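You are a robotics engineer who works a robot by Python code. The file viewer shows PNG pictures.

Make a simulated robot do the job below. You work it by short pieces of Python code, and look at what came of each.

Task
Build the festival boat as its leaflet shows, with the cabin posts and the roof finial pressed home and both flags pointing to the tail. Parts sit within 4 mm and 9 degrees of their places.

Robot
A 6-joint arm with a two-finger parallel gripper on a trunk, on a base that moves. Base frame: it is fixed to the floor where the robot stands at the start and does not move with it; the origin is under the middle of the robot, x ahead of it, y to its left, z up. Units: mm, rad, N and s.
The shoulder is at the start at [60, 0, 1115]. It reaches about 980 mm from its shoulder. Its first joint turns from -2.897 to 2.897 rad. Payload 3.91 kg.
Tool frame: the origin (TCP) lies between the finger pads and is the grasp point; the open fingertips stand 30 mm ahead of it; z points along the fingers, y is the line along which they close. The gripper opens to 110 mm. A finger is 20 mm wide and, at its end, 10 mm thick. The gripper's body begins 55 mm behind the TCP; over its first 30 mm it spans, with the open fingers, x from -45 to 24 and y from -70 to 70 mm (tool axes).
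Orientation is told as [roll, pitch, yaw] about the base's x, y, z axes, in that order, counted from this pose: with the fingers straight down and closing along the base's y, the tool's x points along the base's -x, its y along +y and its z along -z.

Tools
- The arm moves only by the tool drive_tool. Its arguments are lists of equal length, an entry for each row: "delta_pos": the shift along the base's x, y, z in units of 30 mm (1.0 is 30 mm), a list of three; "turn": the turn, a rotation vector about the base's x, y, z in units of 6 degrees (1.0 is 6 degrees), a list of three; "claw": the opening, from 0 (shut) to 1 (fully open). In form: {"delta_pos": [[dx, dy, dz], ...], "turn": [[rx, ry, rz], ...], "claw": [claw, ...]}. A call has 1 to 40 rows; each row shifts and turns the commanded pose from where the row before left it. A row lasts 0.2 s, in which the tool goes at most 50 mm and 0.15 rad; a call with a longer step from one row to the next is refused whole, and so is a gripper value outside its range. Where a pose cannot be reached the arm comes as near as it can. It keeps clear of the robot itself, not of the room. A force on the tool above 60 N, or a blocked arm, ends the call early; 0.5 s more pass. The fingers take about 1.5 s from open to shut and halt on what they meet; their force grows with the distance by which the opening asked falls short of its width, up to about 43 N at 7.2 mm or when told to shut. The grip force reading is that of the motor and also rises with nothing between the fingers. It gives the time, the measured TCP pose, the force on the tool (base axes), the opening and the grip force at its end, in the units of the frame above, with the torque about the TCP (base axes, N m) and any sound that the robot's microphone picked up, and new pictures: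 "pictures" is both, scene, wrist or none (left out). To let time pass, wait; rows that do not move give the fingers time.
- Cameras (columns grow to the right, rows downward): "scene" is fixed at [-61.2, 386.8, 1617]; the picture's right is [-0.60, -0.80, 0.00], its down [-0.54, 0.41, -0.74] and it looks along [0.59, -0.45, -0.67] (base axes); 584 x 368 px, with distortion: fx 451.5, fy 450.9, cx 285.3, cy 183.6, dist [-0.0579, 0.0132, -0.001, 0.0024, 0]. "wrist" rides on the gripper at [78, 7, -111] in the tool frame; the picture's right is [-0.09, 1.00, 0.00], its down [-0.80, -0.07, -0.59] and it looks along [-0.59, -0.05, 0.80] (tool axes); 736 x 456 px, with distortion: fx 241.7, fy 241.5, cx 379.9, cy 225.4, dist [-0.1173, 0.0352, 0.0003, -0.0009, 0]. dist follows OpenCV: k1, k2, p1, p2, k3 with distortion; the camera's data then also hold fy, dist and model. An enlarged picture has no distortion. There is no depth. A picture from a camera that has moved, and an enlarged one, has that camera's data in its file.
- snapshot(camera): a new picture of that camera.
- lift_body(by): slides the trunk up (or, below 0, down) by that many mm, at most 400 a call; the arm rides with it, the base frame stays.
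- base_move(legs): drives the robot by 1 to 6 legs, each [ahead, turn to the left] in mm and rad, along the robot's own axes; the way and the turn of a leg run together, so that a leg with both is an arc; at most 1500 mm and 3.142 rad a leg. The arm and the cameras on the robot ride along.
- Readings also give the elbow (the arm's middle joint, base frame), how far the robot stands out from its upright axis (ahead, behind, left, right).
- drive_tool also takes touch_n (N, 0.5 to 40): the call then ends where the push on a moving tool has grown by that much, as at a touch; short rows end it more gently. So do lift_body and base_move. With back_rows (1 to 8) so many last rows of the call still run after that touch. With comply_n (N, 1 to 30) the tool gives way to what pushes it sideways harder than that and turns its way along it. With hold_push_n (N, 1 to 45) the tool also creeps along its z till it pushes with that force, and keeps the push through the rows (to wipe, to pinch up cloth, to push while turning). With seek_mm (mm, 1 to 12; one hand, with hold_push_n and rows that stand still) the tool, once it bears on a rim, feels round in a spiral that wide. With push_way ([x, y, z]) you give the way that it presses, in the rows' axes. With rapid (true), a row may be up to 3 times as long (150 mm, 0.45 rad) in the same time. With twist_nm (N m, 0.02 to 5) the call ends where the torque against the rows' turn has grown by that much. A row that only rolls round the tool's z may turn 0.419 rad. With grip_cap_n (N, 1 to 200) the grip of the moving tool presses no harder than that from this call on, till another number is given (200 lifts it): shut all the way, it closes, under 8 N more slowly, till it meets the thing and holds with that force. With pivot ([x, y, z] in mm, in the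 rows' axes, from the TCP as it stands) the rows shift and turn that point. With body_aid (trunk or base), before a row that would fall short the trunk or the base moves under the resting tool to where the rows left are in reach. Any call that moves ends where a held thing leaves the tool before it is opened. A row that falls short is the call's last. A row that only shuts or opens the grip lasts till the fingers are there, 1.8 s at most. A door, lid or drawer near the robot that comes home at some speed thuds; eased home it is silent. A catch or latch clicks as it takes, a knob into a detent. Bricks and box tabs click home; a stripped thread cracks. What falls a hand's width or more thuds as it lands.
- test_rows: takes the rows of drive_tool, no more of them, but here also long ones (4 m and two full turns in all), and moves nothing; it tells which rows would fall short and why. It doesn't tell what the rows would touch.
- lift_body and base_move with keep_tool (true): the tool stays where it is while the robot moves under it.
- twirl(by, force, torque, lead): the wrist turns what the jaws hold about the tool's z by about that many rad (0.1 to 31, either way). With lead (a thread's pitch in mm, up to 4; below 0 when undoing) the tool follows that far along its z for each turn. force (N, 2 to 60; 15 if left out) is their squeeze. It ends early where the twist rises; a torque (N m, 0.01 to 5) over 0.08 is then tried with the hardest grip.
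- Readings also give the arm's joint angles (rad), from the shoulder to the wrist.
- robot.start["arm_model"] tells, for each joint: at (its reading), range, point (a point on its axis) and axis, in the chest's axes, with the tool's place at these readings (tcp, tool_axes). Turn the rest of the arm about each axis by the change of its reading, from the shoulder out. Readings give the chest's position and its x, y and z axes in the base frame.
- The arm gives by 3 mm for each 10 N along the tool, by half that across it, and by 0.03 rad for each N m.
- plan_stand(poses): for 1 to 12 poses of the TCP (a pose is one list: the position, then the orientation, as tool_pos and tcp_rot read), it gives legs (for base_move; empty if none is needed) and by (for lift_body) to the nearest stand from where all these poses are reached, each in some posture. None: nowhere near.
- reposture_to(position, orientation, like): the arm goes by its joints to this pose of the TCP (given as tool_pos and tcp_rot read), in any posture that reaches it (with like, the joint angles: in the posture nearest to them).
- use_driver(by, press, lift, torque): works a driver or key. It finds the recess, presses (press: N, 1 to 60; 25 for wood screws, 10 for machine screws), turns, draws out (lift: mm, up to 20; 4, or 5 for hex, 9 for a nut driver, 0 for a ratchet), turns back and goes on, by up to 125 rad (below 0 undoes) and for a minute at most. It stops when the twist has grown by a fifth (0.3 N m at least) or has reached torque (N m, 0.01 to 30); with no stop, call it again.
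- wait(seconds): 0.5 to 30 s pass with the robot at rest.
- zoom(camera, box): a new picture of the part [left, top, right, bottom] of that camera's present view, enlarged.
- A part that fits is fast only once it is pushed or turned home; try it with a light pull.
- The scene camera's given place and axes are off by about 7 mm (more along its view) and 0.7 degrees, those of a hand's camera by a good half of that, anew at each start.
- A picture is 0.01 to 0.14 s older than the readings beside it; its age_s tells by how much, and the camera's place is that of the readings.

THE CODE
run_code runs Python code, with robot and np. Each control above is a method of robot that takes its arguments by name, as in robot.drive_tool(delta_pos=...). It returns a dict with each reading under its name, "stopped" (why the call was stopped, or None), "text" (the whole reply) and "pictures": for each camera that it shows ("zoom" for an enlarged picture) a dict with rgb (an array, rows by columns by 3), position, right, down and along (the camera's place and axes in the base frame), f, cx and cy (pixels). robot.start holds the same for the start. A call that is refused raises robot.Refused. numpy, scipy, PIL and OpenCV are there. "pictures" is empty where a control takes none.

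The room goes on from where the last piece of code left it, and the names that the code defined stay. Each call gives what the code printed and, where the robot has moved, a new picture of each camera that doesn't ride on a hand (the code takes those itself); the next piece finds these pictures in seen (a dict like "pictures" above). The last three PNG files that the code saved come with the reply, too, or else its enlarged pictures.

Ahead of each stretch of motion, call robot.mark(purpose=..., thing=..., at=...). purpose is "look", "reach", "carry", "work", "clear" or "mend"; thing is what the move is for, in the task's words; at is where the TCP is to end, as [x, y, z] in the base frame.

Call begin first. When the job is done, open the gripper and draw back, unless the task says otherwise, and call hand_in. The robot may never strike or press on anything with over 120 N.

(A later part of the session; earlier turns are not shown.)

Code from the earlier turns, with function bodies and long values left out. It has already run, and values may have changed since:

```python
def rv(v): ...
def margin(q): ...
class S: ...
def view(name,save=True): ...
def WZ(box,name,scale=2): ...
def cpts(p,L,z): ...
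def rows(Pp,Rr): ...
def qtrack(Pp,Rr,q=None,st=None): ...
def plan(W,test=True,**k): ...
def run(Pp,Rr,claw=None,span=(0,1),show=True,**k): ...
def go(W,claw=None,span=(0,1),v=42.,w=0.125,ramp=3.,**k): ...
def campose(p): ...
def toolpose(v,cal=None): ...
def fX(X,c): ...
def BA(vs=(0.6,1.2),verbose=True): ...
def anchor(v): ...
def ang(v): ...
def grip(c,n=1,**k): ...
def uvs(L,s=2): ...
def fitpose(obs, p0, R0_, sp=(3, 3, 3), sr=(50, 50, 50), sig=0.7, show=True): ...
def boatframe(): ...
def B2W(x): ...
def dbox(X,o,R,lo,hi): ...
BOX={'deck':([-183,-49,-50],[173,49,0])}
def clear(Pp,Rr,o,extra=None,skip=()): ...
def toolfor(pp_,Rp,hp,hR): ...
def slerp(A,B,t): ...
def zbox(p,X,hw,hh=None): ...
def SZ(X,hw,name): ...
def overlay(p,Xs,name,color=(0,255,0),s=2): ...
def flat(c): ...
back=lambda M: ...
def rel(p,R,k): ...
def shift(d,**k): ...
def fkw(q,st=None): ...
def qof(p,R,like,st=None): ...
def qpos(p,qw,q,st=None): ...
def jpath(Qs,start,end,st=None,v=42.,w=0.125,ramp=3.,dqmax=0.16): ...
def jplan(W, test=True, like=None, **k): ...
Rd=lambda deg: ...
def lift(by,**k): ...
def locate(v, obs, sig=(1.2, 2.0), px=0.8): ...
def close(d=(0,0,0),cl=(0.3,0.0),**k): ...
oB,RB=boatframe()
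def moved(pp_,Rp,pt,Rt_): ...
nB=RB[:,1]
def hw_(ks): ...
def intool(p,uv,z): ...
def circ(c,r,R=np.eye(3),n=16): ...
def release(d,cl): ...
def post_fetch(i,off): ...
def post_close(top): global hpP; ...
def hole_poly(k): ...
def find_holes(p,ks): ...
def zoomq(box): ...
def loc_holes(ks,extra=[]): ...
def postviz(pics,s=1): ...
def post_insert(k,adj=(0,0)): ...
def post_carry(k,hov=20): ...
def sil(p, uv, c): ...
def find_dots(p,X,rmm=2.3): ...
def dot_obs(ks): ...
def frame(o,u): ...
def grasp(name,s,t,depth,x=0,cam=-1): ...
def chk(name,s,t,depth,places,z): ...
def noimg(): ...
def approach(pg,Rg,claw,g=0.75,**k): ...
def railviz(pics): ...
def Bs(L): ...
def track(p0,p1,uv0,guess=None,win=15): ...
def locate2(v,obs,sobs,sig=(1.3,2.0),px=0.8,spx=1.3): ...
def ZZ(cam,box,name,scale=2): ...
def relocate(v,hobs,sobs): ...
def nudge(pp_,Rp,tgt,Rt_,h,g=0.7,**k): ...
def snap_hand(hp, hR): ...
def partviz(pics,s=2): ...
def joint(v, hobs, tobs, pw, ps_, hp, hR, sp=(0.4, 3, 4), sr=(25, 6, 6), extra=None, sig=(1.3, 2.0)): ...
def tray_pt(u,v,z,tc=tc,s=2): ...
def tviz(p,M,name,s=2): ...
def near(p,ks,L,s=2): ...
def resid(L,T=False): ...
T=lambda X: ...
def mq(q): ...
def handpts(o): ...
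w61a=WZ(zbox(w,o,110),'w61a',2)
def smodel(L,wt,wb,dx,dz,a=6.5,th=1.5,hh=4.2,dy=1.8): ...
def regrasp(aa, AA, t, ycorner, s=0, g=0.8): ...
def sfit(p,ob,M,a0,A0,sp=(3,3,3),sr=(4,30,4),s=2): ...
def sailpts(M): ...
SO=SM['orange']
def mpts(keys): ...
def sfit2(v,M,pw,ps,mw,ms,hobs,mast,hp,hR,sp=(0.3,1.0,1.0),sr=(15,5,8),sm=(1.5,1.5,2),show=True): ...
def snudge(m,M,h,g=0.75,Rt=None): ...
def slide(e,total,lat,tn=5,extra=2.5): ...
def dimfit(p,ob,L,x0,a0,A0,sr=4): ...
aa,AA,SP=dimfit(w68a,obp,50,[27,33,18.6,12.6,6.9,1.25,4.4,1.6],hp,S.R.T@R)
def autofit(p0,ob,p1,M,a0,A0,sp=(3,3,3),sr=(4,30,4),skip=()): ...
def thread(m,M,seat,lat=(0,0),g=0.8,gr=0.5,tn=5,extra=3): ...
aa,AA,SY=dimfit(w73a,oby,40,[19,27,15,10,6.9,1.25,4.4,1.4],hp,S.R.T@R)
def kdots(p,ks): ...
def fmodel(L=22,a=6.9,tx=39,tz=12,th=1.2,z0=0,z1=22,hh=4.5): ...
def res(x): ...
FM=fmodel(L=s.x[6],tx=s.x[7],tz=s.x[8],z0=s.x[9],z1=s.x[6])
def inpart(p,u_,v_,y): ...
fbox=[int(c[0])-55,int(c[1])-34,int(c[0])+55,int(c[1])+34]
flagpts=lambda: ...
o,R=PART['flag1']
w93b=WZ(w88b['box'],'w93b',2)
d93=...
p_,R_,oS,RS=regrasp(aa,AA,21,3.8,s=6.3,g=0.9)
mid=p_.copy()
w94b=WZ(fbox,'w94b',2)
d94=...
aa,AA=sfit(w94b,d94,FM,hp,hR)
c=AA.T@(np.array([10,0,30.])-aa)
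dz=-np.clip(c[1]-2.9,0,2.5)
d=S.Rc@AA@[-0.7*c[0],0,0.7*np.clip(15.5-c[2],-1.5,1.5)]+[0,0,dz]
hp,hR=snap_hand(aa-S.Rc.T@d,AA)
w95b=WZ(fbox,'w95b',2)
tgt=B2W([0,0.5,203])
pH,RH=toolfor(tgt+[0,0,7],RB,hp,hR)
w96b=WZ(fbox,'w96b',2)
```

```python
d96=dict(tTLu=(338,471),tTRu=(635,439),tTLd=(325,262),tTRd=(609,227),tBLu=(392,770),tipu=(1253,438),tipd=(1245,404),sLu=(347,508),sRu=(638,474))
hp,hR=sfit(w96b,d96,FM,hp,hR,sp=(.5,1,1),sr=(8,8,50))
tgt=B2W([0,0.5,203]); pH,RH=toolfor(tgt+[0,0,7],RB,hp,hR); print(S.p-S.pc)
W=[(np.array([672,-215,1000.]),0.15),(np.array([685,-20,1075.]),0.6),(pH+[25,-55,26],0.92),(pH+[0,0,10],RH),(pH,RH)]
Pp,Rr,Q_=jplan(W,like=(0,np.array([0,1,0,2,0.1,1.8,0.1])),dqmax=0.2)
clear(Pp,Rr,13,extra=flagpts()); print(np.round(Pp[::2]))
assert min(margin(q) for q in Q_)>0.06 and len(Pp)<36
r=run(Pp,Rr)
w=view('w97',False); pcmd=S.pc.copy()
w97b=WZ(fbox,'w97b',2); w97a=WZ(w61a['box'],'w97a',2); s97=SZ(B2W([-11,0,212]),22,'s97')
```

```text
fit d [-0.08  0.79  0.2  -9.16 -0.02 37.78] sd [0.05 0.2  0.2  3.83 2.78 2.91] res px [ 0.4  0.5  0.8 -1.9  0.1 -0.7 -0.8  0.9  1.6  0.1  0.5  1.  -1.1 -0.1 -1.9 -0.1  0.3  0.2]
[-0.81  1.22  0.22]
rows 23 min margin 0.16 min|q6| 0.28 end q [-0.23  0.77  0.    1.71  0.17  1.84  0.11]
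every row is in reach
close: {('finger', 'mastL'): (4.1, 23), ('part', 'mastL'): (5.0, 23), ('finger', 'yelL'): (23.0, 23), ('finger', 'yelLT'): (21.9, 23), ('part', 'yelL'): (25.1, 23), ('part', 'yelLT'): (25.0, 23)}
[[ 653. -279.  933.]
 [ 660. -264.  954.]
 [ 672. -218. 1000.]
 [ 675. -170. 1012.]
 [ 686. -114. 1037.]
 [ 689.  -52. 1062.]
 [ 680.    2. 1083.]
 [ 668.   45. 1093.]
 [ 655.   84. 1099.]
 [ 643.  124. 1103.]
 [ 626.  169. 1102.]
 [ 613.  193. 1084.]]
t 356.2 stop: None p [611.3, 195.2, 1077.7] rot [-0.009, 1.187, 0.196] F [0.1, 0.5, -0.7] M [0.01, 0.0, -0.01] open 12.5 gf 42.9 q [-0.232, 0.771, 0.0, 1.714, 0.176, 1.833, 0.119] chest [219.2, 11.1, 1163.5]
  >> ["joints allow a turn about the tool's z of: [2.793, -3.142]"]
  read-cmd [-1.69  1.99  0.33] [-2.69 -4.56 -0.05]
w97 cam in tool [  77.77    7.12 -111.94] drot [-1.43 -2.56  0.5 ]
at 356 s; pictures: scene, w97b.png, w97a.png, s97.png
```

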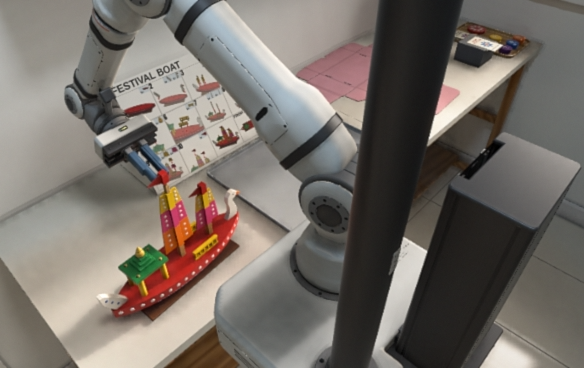

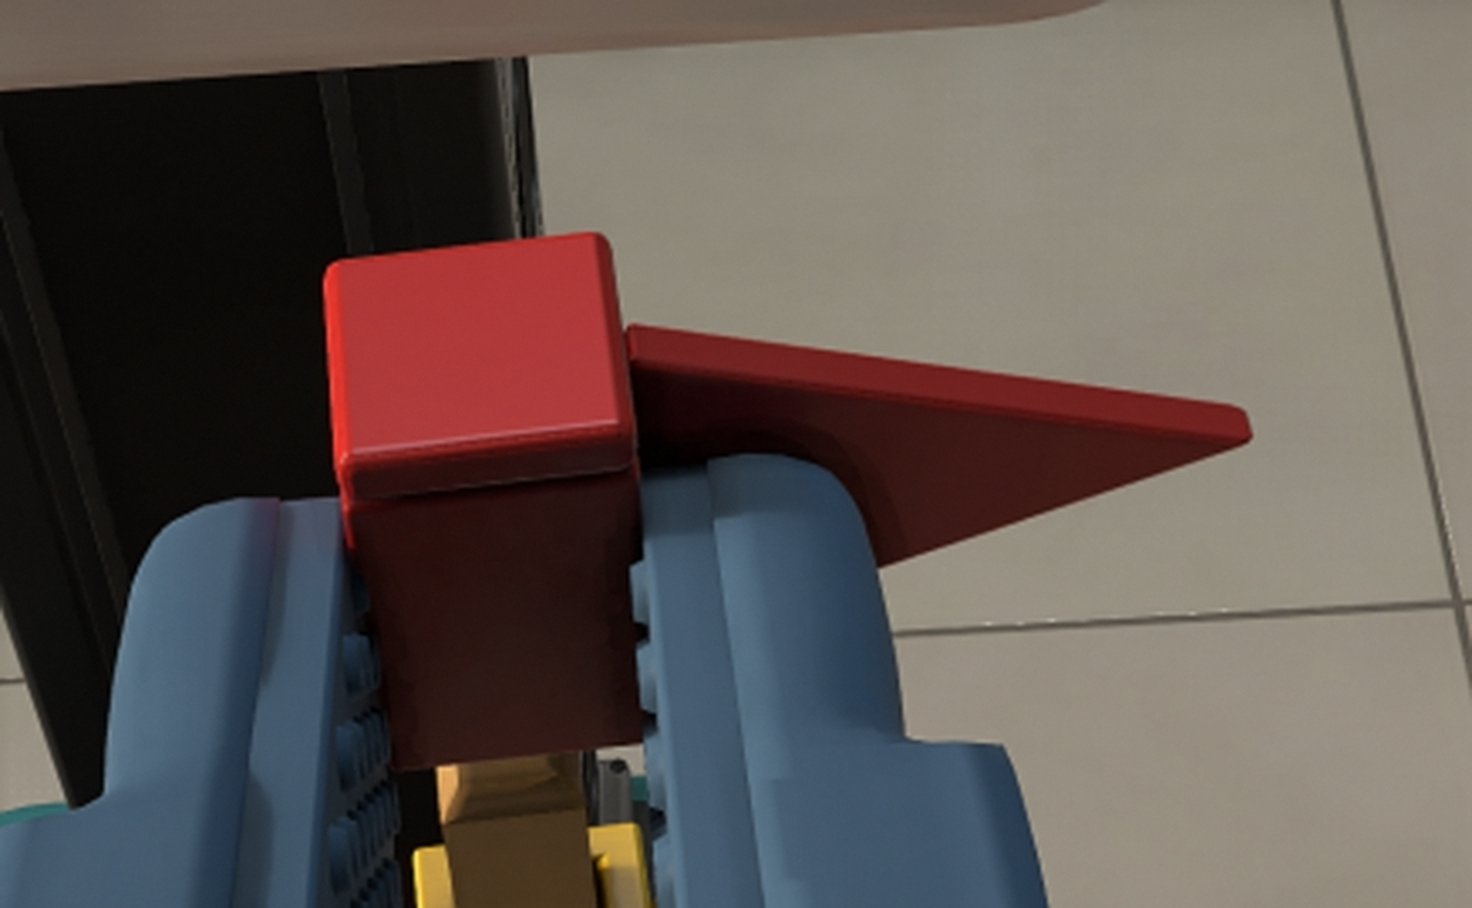

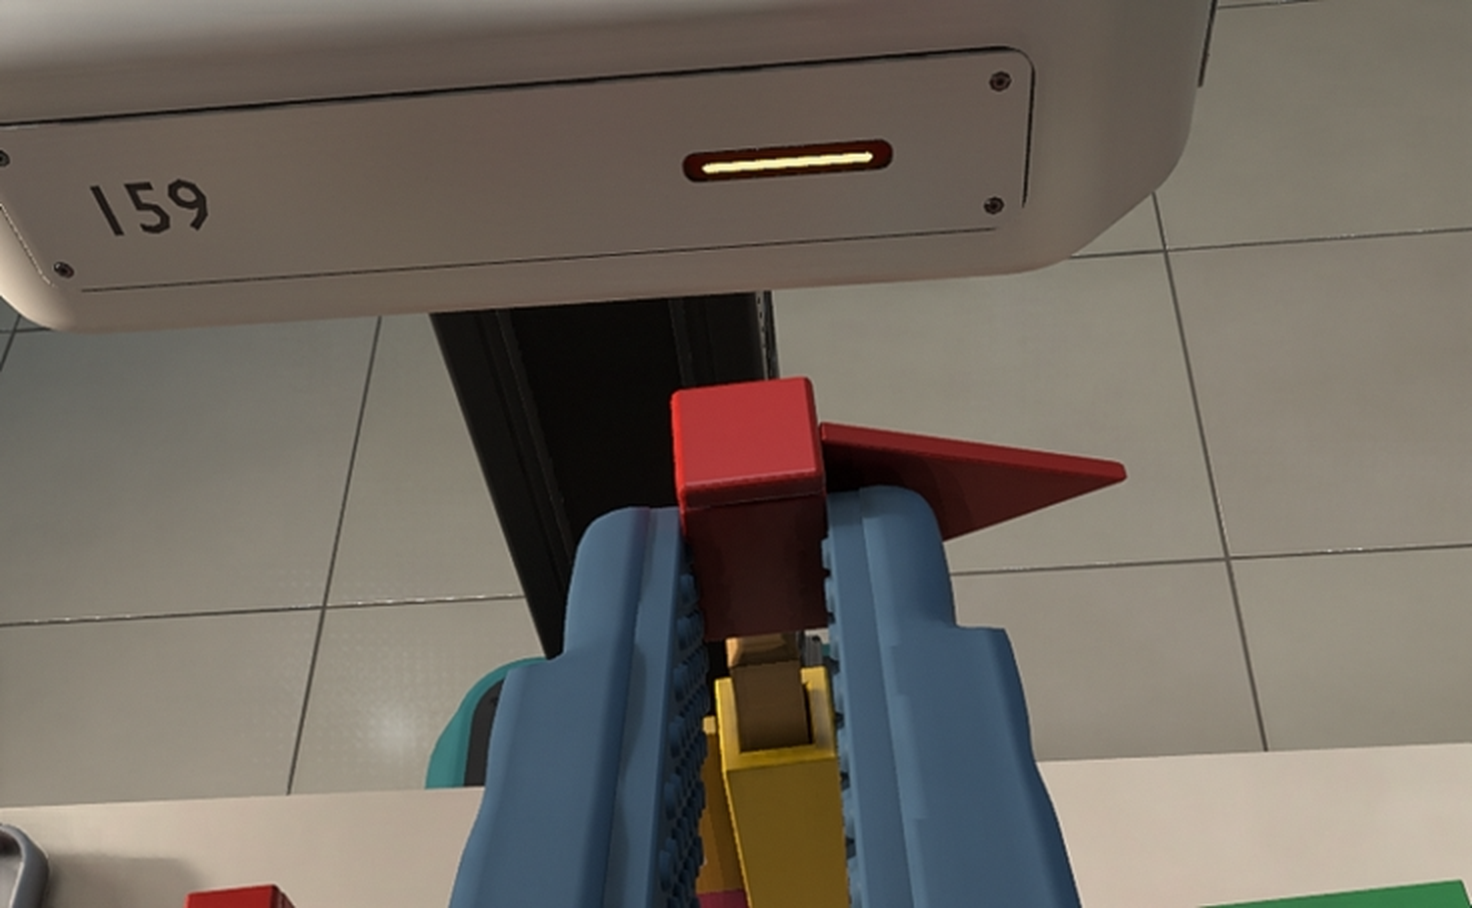

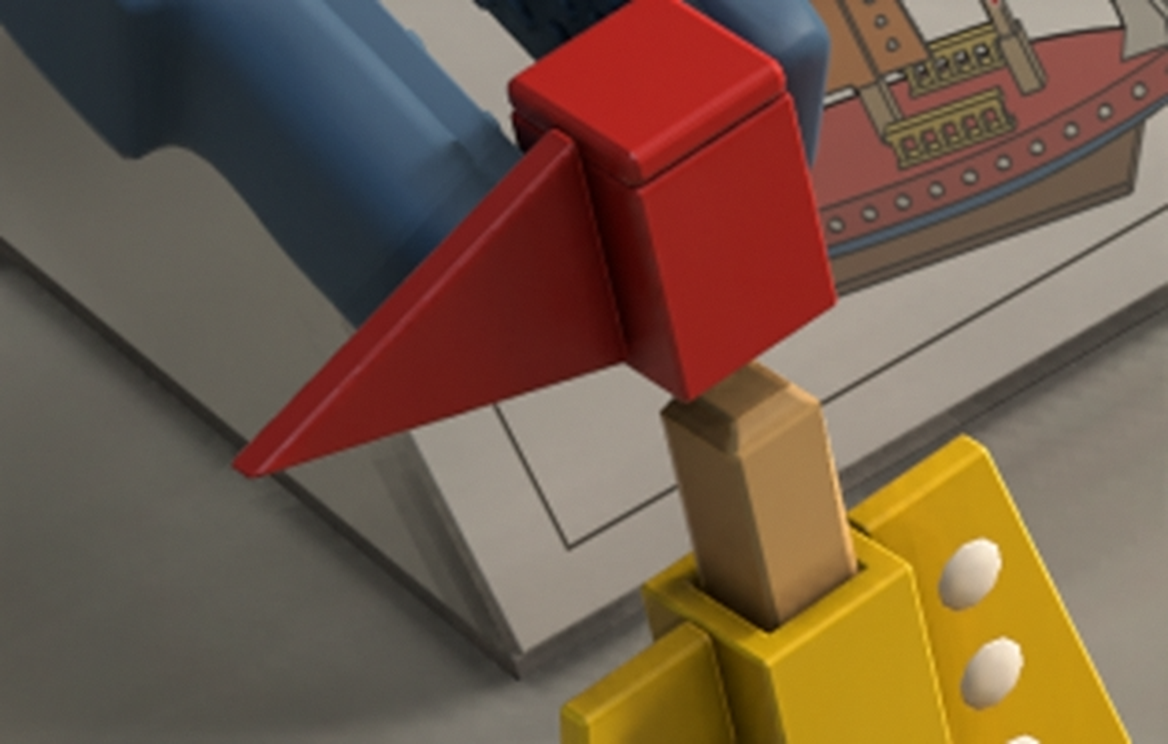

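```python
hp1,hR1=hp.copy(),hR.copy()
pw=[(w97b,dict(tTLu=(338,468),tTRu=(634,437),tTLd=(325,263),tTRd=(609,229),tipu=(1253,439),tipd=(1245,405),tBLu=(393,771),sLu=(346,506),sRu=(637,470)))]
ps=[(s97,dict(tTLd=(783,70),tTRd=(634,160),tTRu=(508,86),tBLd=(837,301),tBRd=(688,402),pBd=(626,360),tipd=(251,479),tipu=(233,466),sLd=(790,94),sRd=(637,187),sRu=(511,112)))]
mw=[(w97b,{'++':(442,823),'-+':(586,808)})]; ms=[(s97,{'--':(739,456),'+-':(822,404),'-+':(661,412)})]
hobs=[(w97a,Bs([(6.9,6.9,185),(-6.9,6.9,185),(6.9,-6.9,185)]),uvs([(723,768),(838,755),(716,680)]))]
hp,hR,m=sfit2('w97',FM,pw,ps,mw,ms,hobs,'L',hp1,hR1,sr=(8,8,8),sm=(.7,.7,.4)); print(S.pc-pcmd); noimg()
```

```text
view [-0.77  0.88 -0.26 -0.62  3.77 -0.59] hand [-0.02  0.09 -0.09 10.11  0.94 -0.6 ] mast [ -0.16   0.39 200.78]
   [0.2, 1.5, 1.4, -1.9, 0.5, -1.3, -0.8, -0.7, 0.6, 0.5, -1.1, -0.4, 1.1, 0.5, -1.0, 0.3, 1.1, 2.5]
   [4.1, -5.5, -2.2, 4.6, -5.1, -3.9, 2.5, 2.9, -0.5, 2.5, 6.2, -1.1, 1.2, 1.0, -3.1, -1.0, 2.9, -2.9, 1.0, 4.2, -1.7, -3.3]
   [0.1, 0.5, -1.8, -0.4]
   [-3.2, 2.7, -0.6, -1.7, 1.7, 0.7]
   [-1.9, -1.3, -2.5, -1.1, -1.7, -3.0]
mouth rel. mast top [-1.21  0.6   9.53] tilt deg [ 0.67 -0.21 -0.01] true-read [ 1.71 -0.49  0.13]
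[0.02 1.49 0.45]
at 356 s; pictures: n.png
```

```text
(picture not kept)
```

```python
r=thread(m,FM,185,gr=0.4,g=0.8)
s98=SZ(B2W([-11,0,195]),22,'s98')
```

```text
t 359.5 stop: stopped in row 13: the force on the tool changed by as much as was asked; the commanded pose now lies on the row's line, as far along as the tool got p [613.0, 195.2, 1051.2] rot [-0.008, 1.201, 0.197] F [-0.6, -0.2, 2.7] M [-0.03, 0.03, 0.02] open 12.5 gf 42.6 q [-0.23, 0.826, 0.0, 1.707, 0.175, 1.801, 0.11] chest [219.1, 11.0, 1163.4]
["joints allow a turn about the tool's z of: [2.793, -2.967]", "stopped in row 13: the force on the tool changed by as much as was asked; the commanded pose now lies on the row's line, as far along as the tool got"] went [  0.41   1.65 -26.5 ] of 25.30595429540068 rows 13
at 359 s; pictures: scene, s98.png
```

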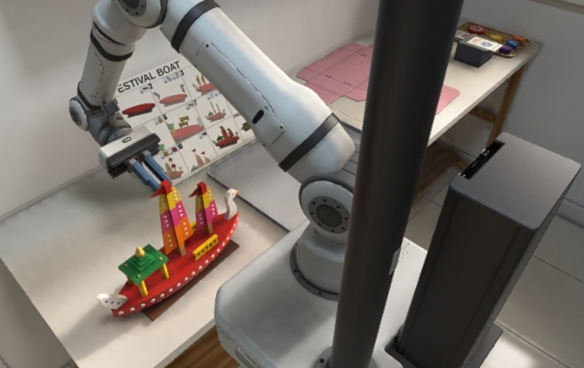

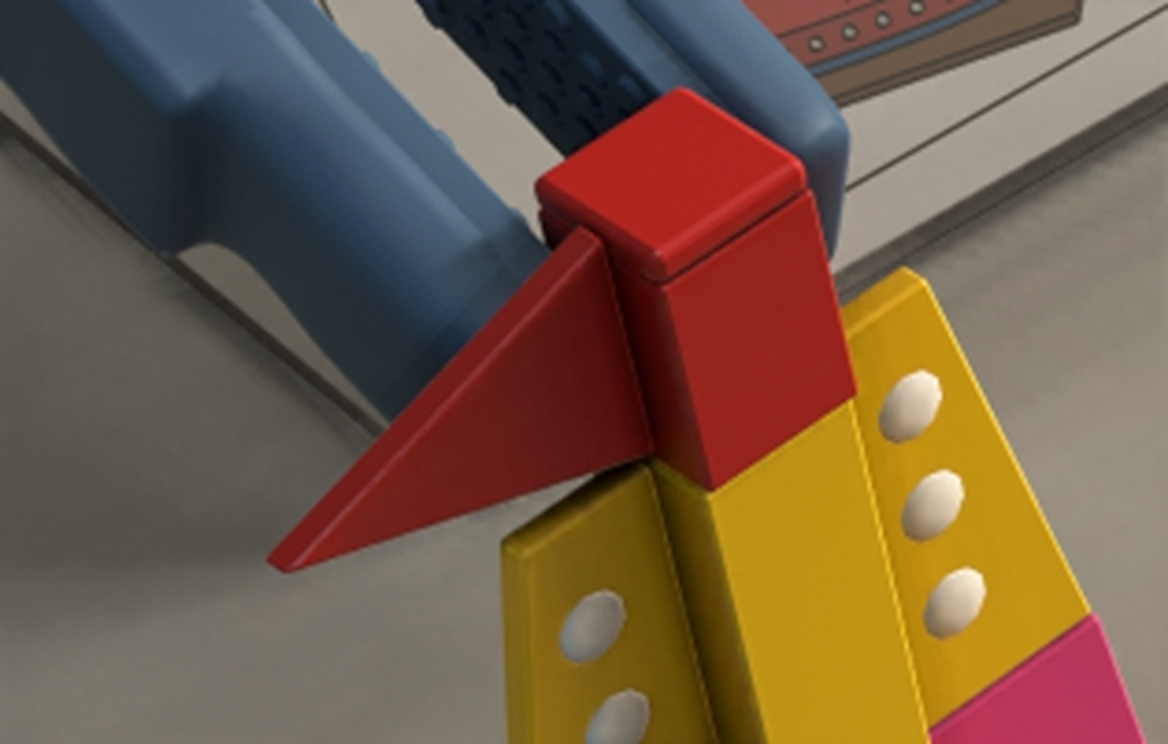

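```python
BOX['flagL']=([-38,-2,185],[7,2,208]); BOX['flagLT']=([-7,-7,185],[7,7,208])
p0=S.pc.copy(); bk=p0+30*nB+[0,0,12]
Re=rv(RB[:,0]*np.radians(25))@S.Rc
if Re[2,2]>S.Rc[2,2]: Re=rv(-RB[:,0]*np.radians(25))@S.Rc
pe=p0+105*nB+[0,0,45]+30*RB[:,0]
Pp,Rr,Q_=plan([(bk,S.Rc),(pe,Re)],v=35)
clear(Pp,Rr,22)
assert min(margin(q) for q in Q_)>0.05
robot.mark(purpose='clear',thing='flag',at=[float(x) for x in pe])
grip(0.2)
r=run(Pp,Rr,claw=0.7,span=(0.45,1))
w=view('w99',True)
s99=SZ(B2W([-5,0,60]),108,'s99')
```

```text
rows 8 min margin 0.10 max dq 0.08 min|q6| 1.70 end q [-0.17  0.74  0.    1.47  0.09  1.7   0.09]
every row is in reach
close: {('finger', 'mastL'): (4.1, 0), ('finger', 'yelL'): (9.2, 0), ('finger', 'yelLT'): (5.5, 0), ('finger', 'flagL'): (2.9, 0), ('finger', 'flagLT'): (3.1, 0)}
t 360.2 stop: None p [611.7, 192.7, 1051.3] rot [0.009, 1.194, 0.213] F [0.4, -1.3, -0.3] M [0.05, -0.01, -0.04] open 21.7 gf 0.0 q [-0.229, 0.82, 0.0, 1.712, 0.175, 1.794, 0.103] chest [219.2, 11.0, 1163.4]
  >> ['mean force: [-0.45, -0.39, 0.69]', "joints allow a turn about the tool's z of: [2.793, -2.967]"]
t 362.1 stop: None p [719.8, 190.9, 1097.6] rot [0.016, 0.759, 0.216] F [-0.1, -0.3, 0.5] M [0.0, 0.01, -0.02] open 77.4 gf 0.0 q [-0.171, 0.726, 0.0, 1.491, 0.093, 1.679, 0.091] chest [219.2, 11.0, 1163.5]
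  >> ["joints allow a turn about the tool's z of: [2.793, -2.967]"]
  read-cmd [-4.04  0.14  1.27] [ 1.03 -8.   -1.81]
w99 cam in tool [  78.65    6.87 -111.51] drot [-1.52 -1.75 -1.93]
at 362 s; pictures: scene, w99.png, s99.png
```

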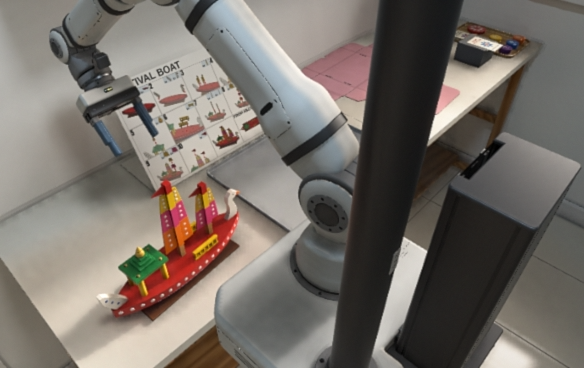

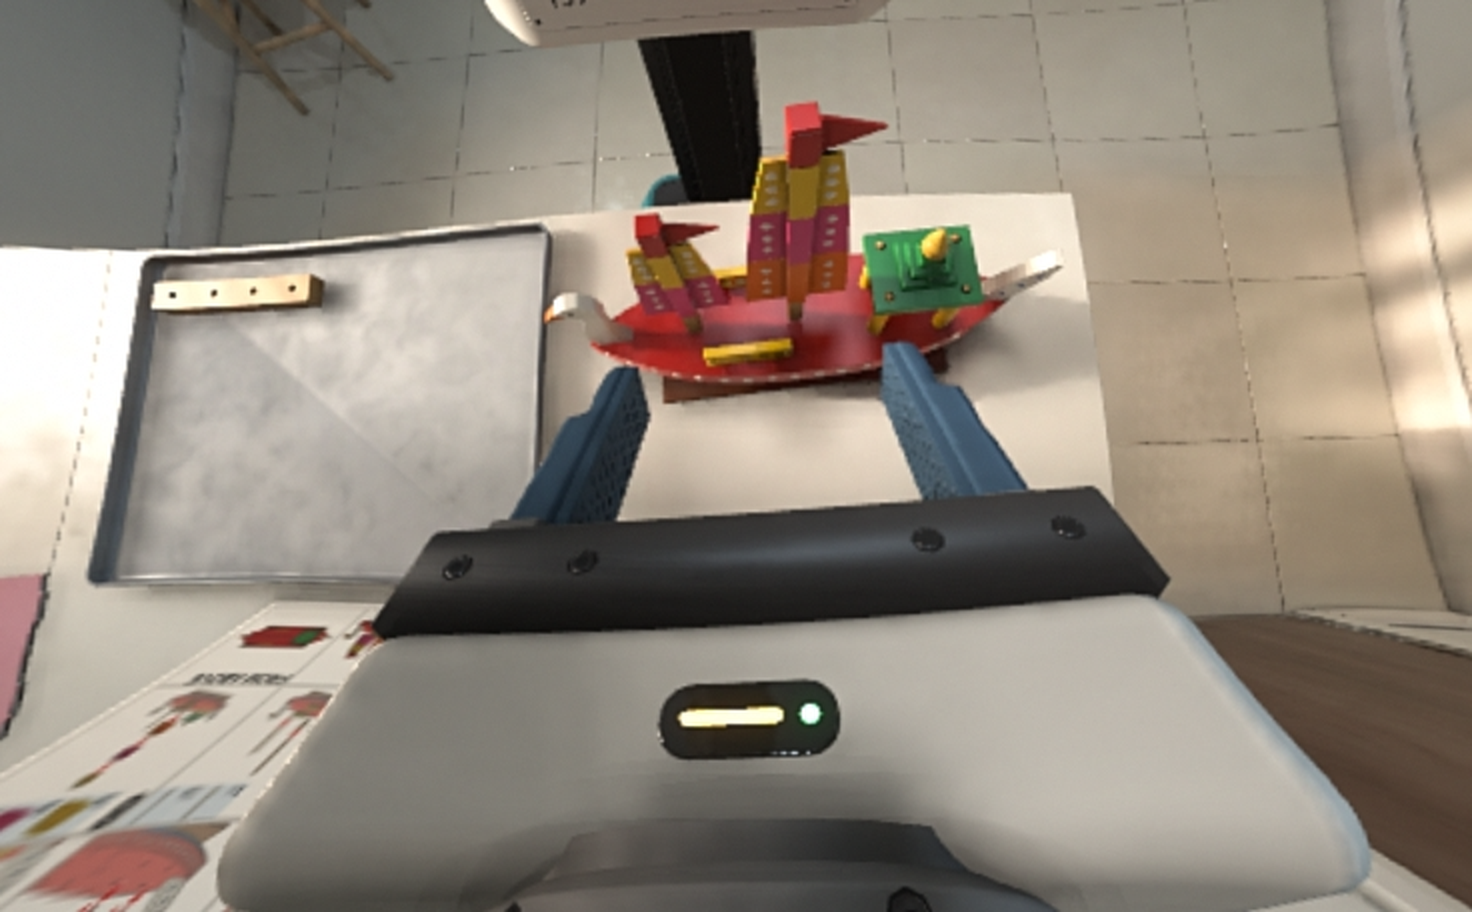

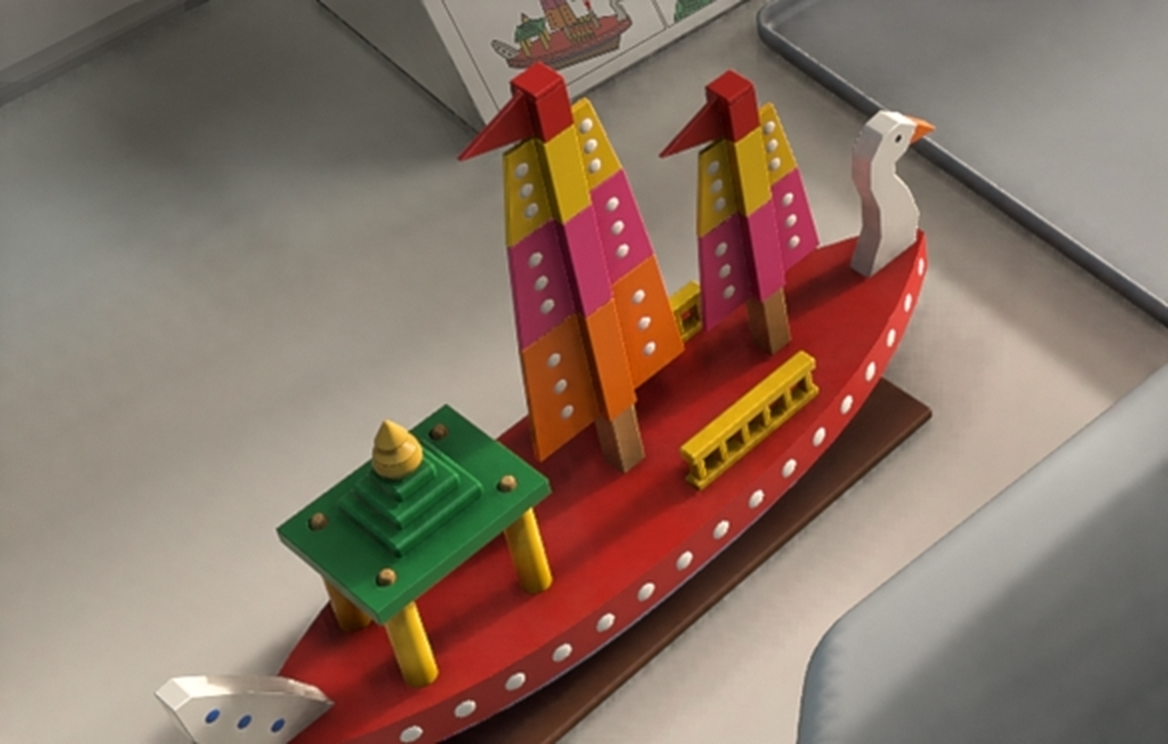

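```python
sl=ZZ('scene',[185,112,275,169],'sl.png')
sv=SZ(B2W([35,0,125]),62,'sv')
Xs=[Bs([FM[k]+[0,0,185] for k in('tipd','tTLd','tTRd','tTRu')]),Bs([FM[k]+[83,0,125] for k in('tipd','tTLd','tTRd','tTRu')])]
for M,c in ((SO,[0,0,65]),(SP,[0,0,120]),(SY,[0,0,165]),(SP,[83,0,60]),(SY,[83,0,105])): Xs.append(Bs([M[k]+c for k in('d1Ld','d1Rd','wBLd','wBRd')]))
overlay(sv,Xs,'sv')
wv=WZ([262,40,542,213],'wv',2)
```

```text
at 362 s; pictures: sl.png, sv.png, wv.png
```

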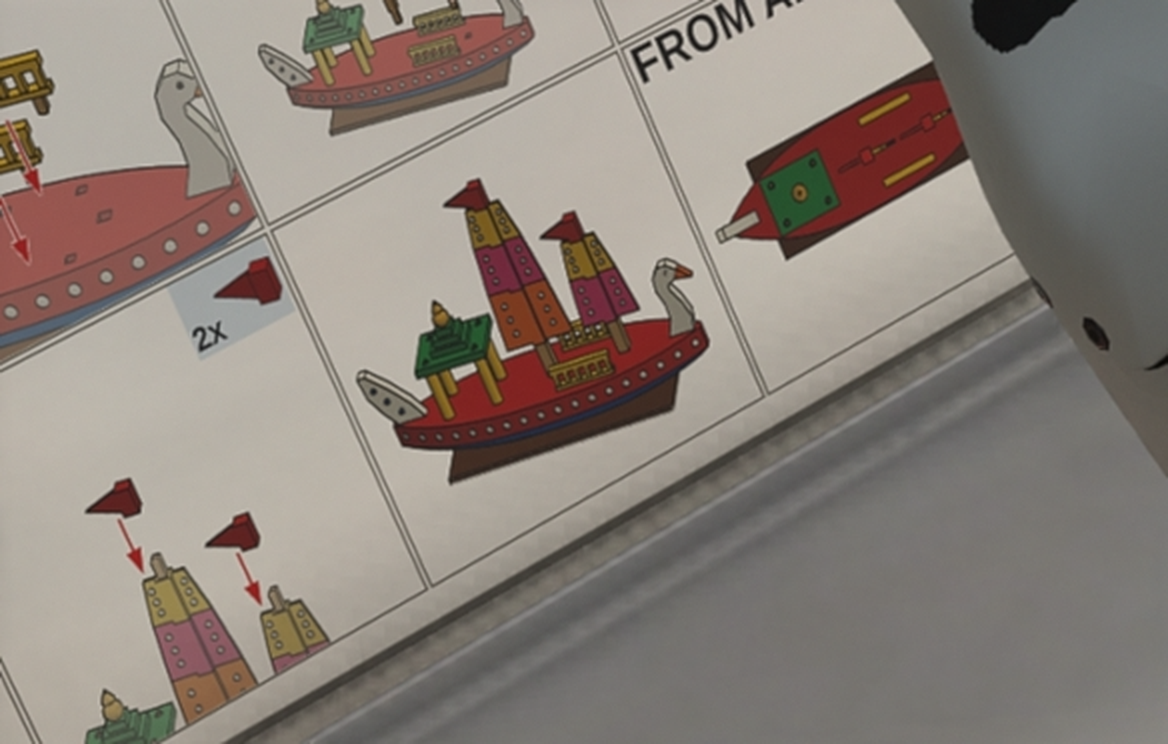

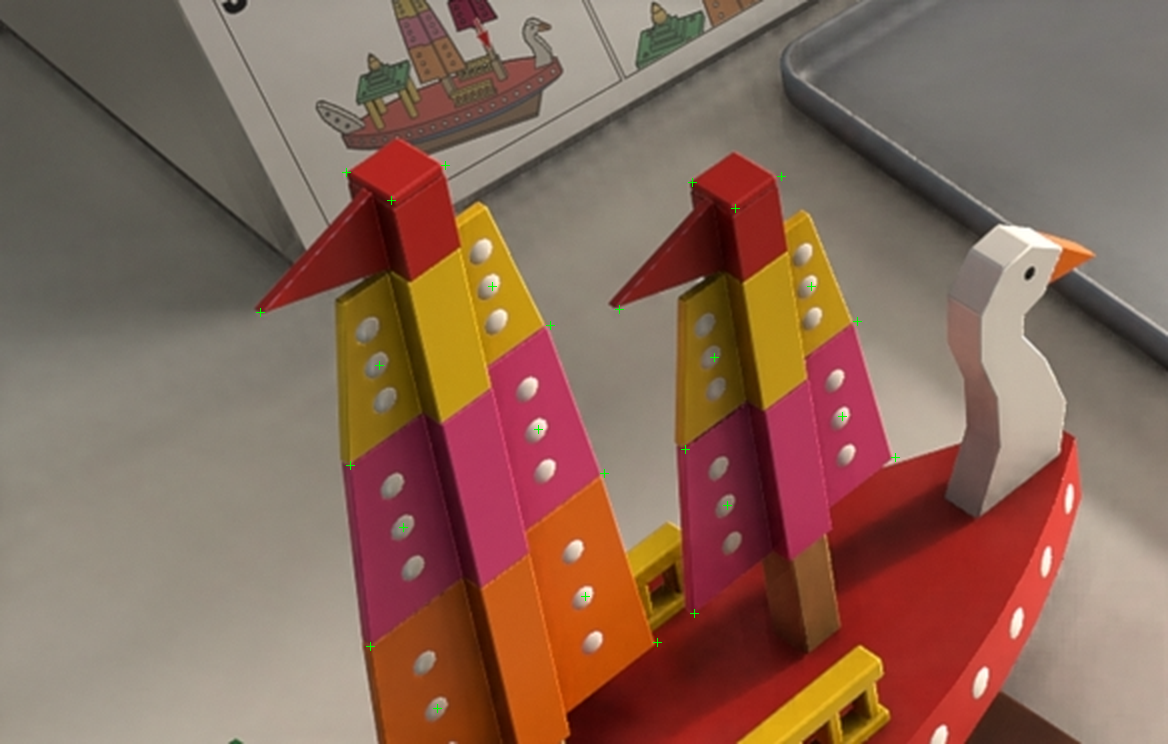

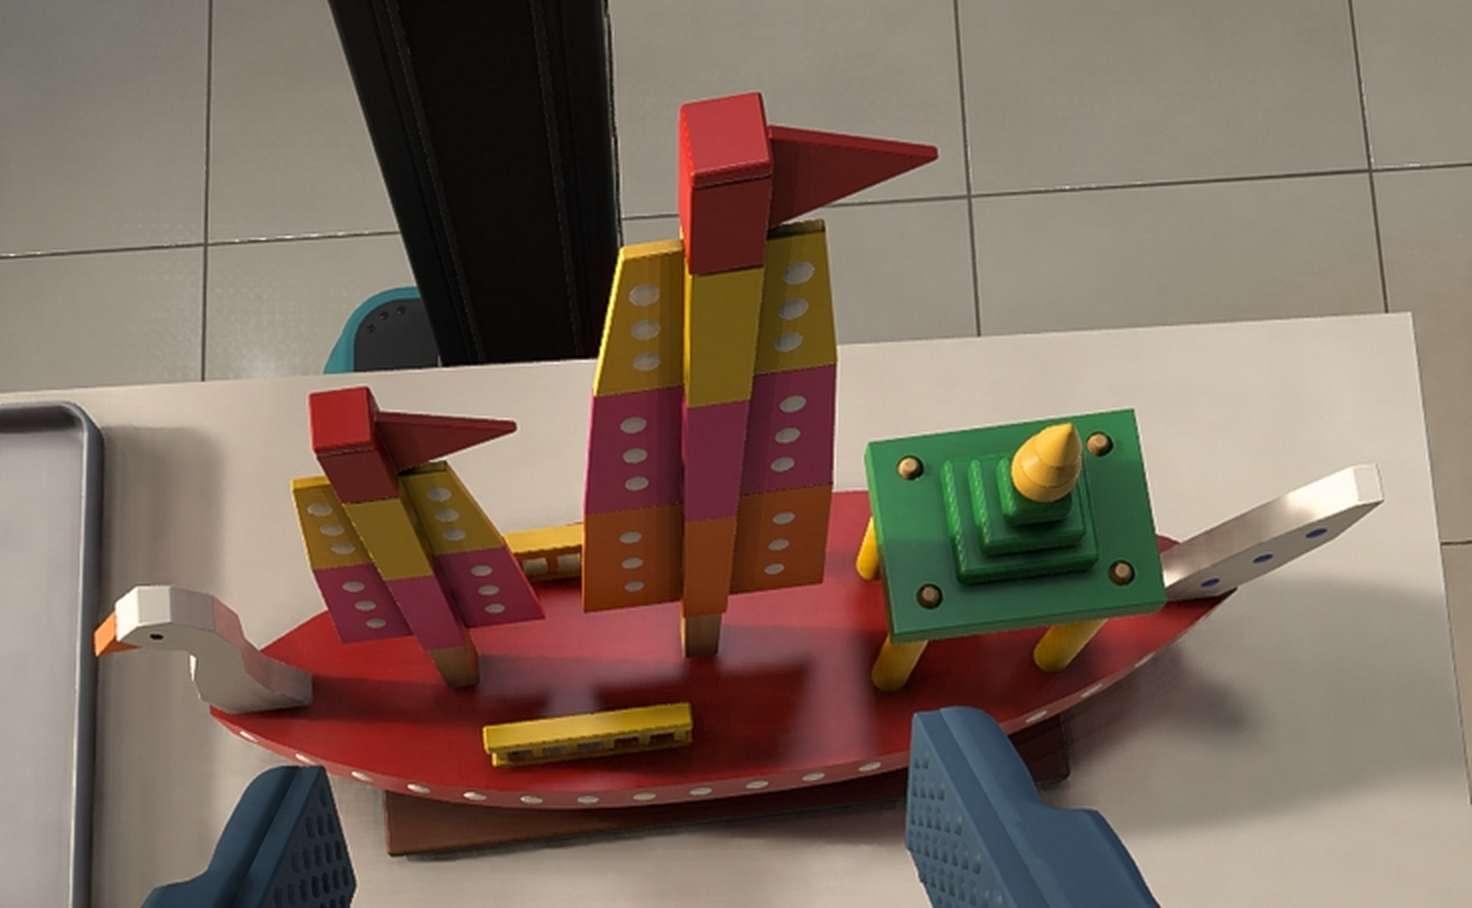

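Request:
hand_in()

```text
Handed in.
```

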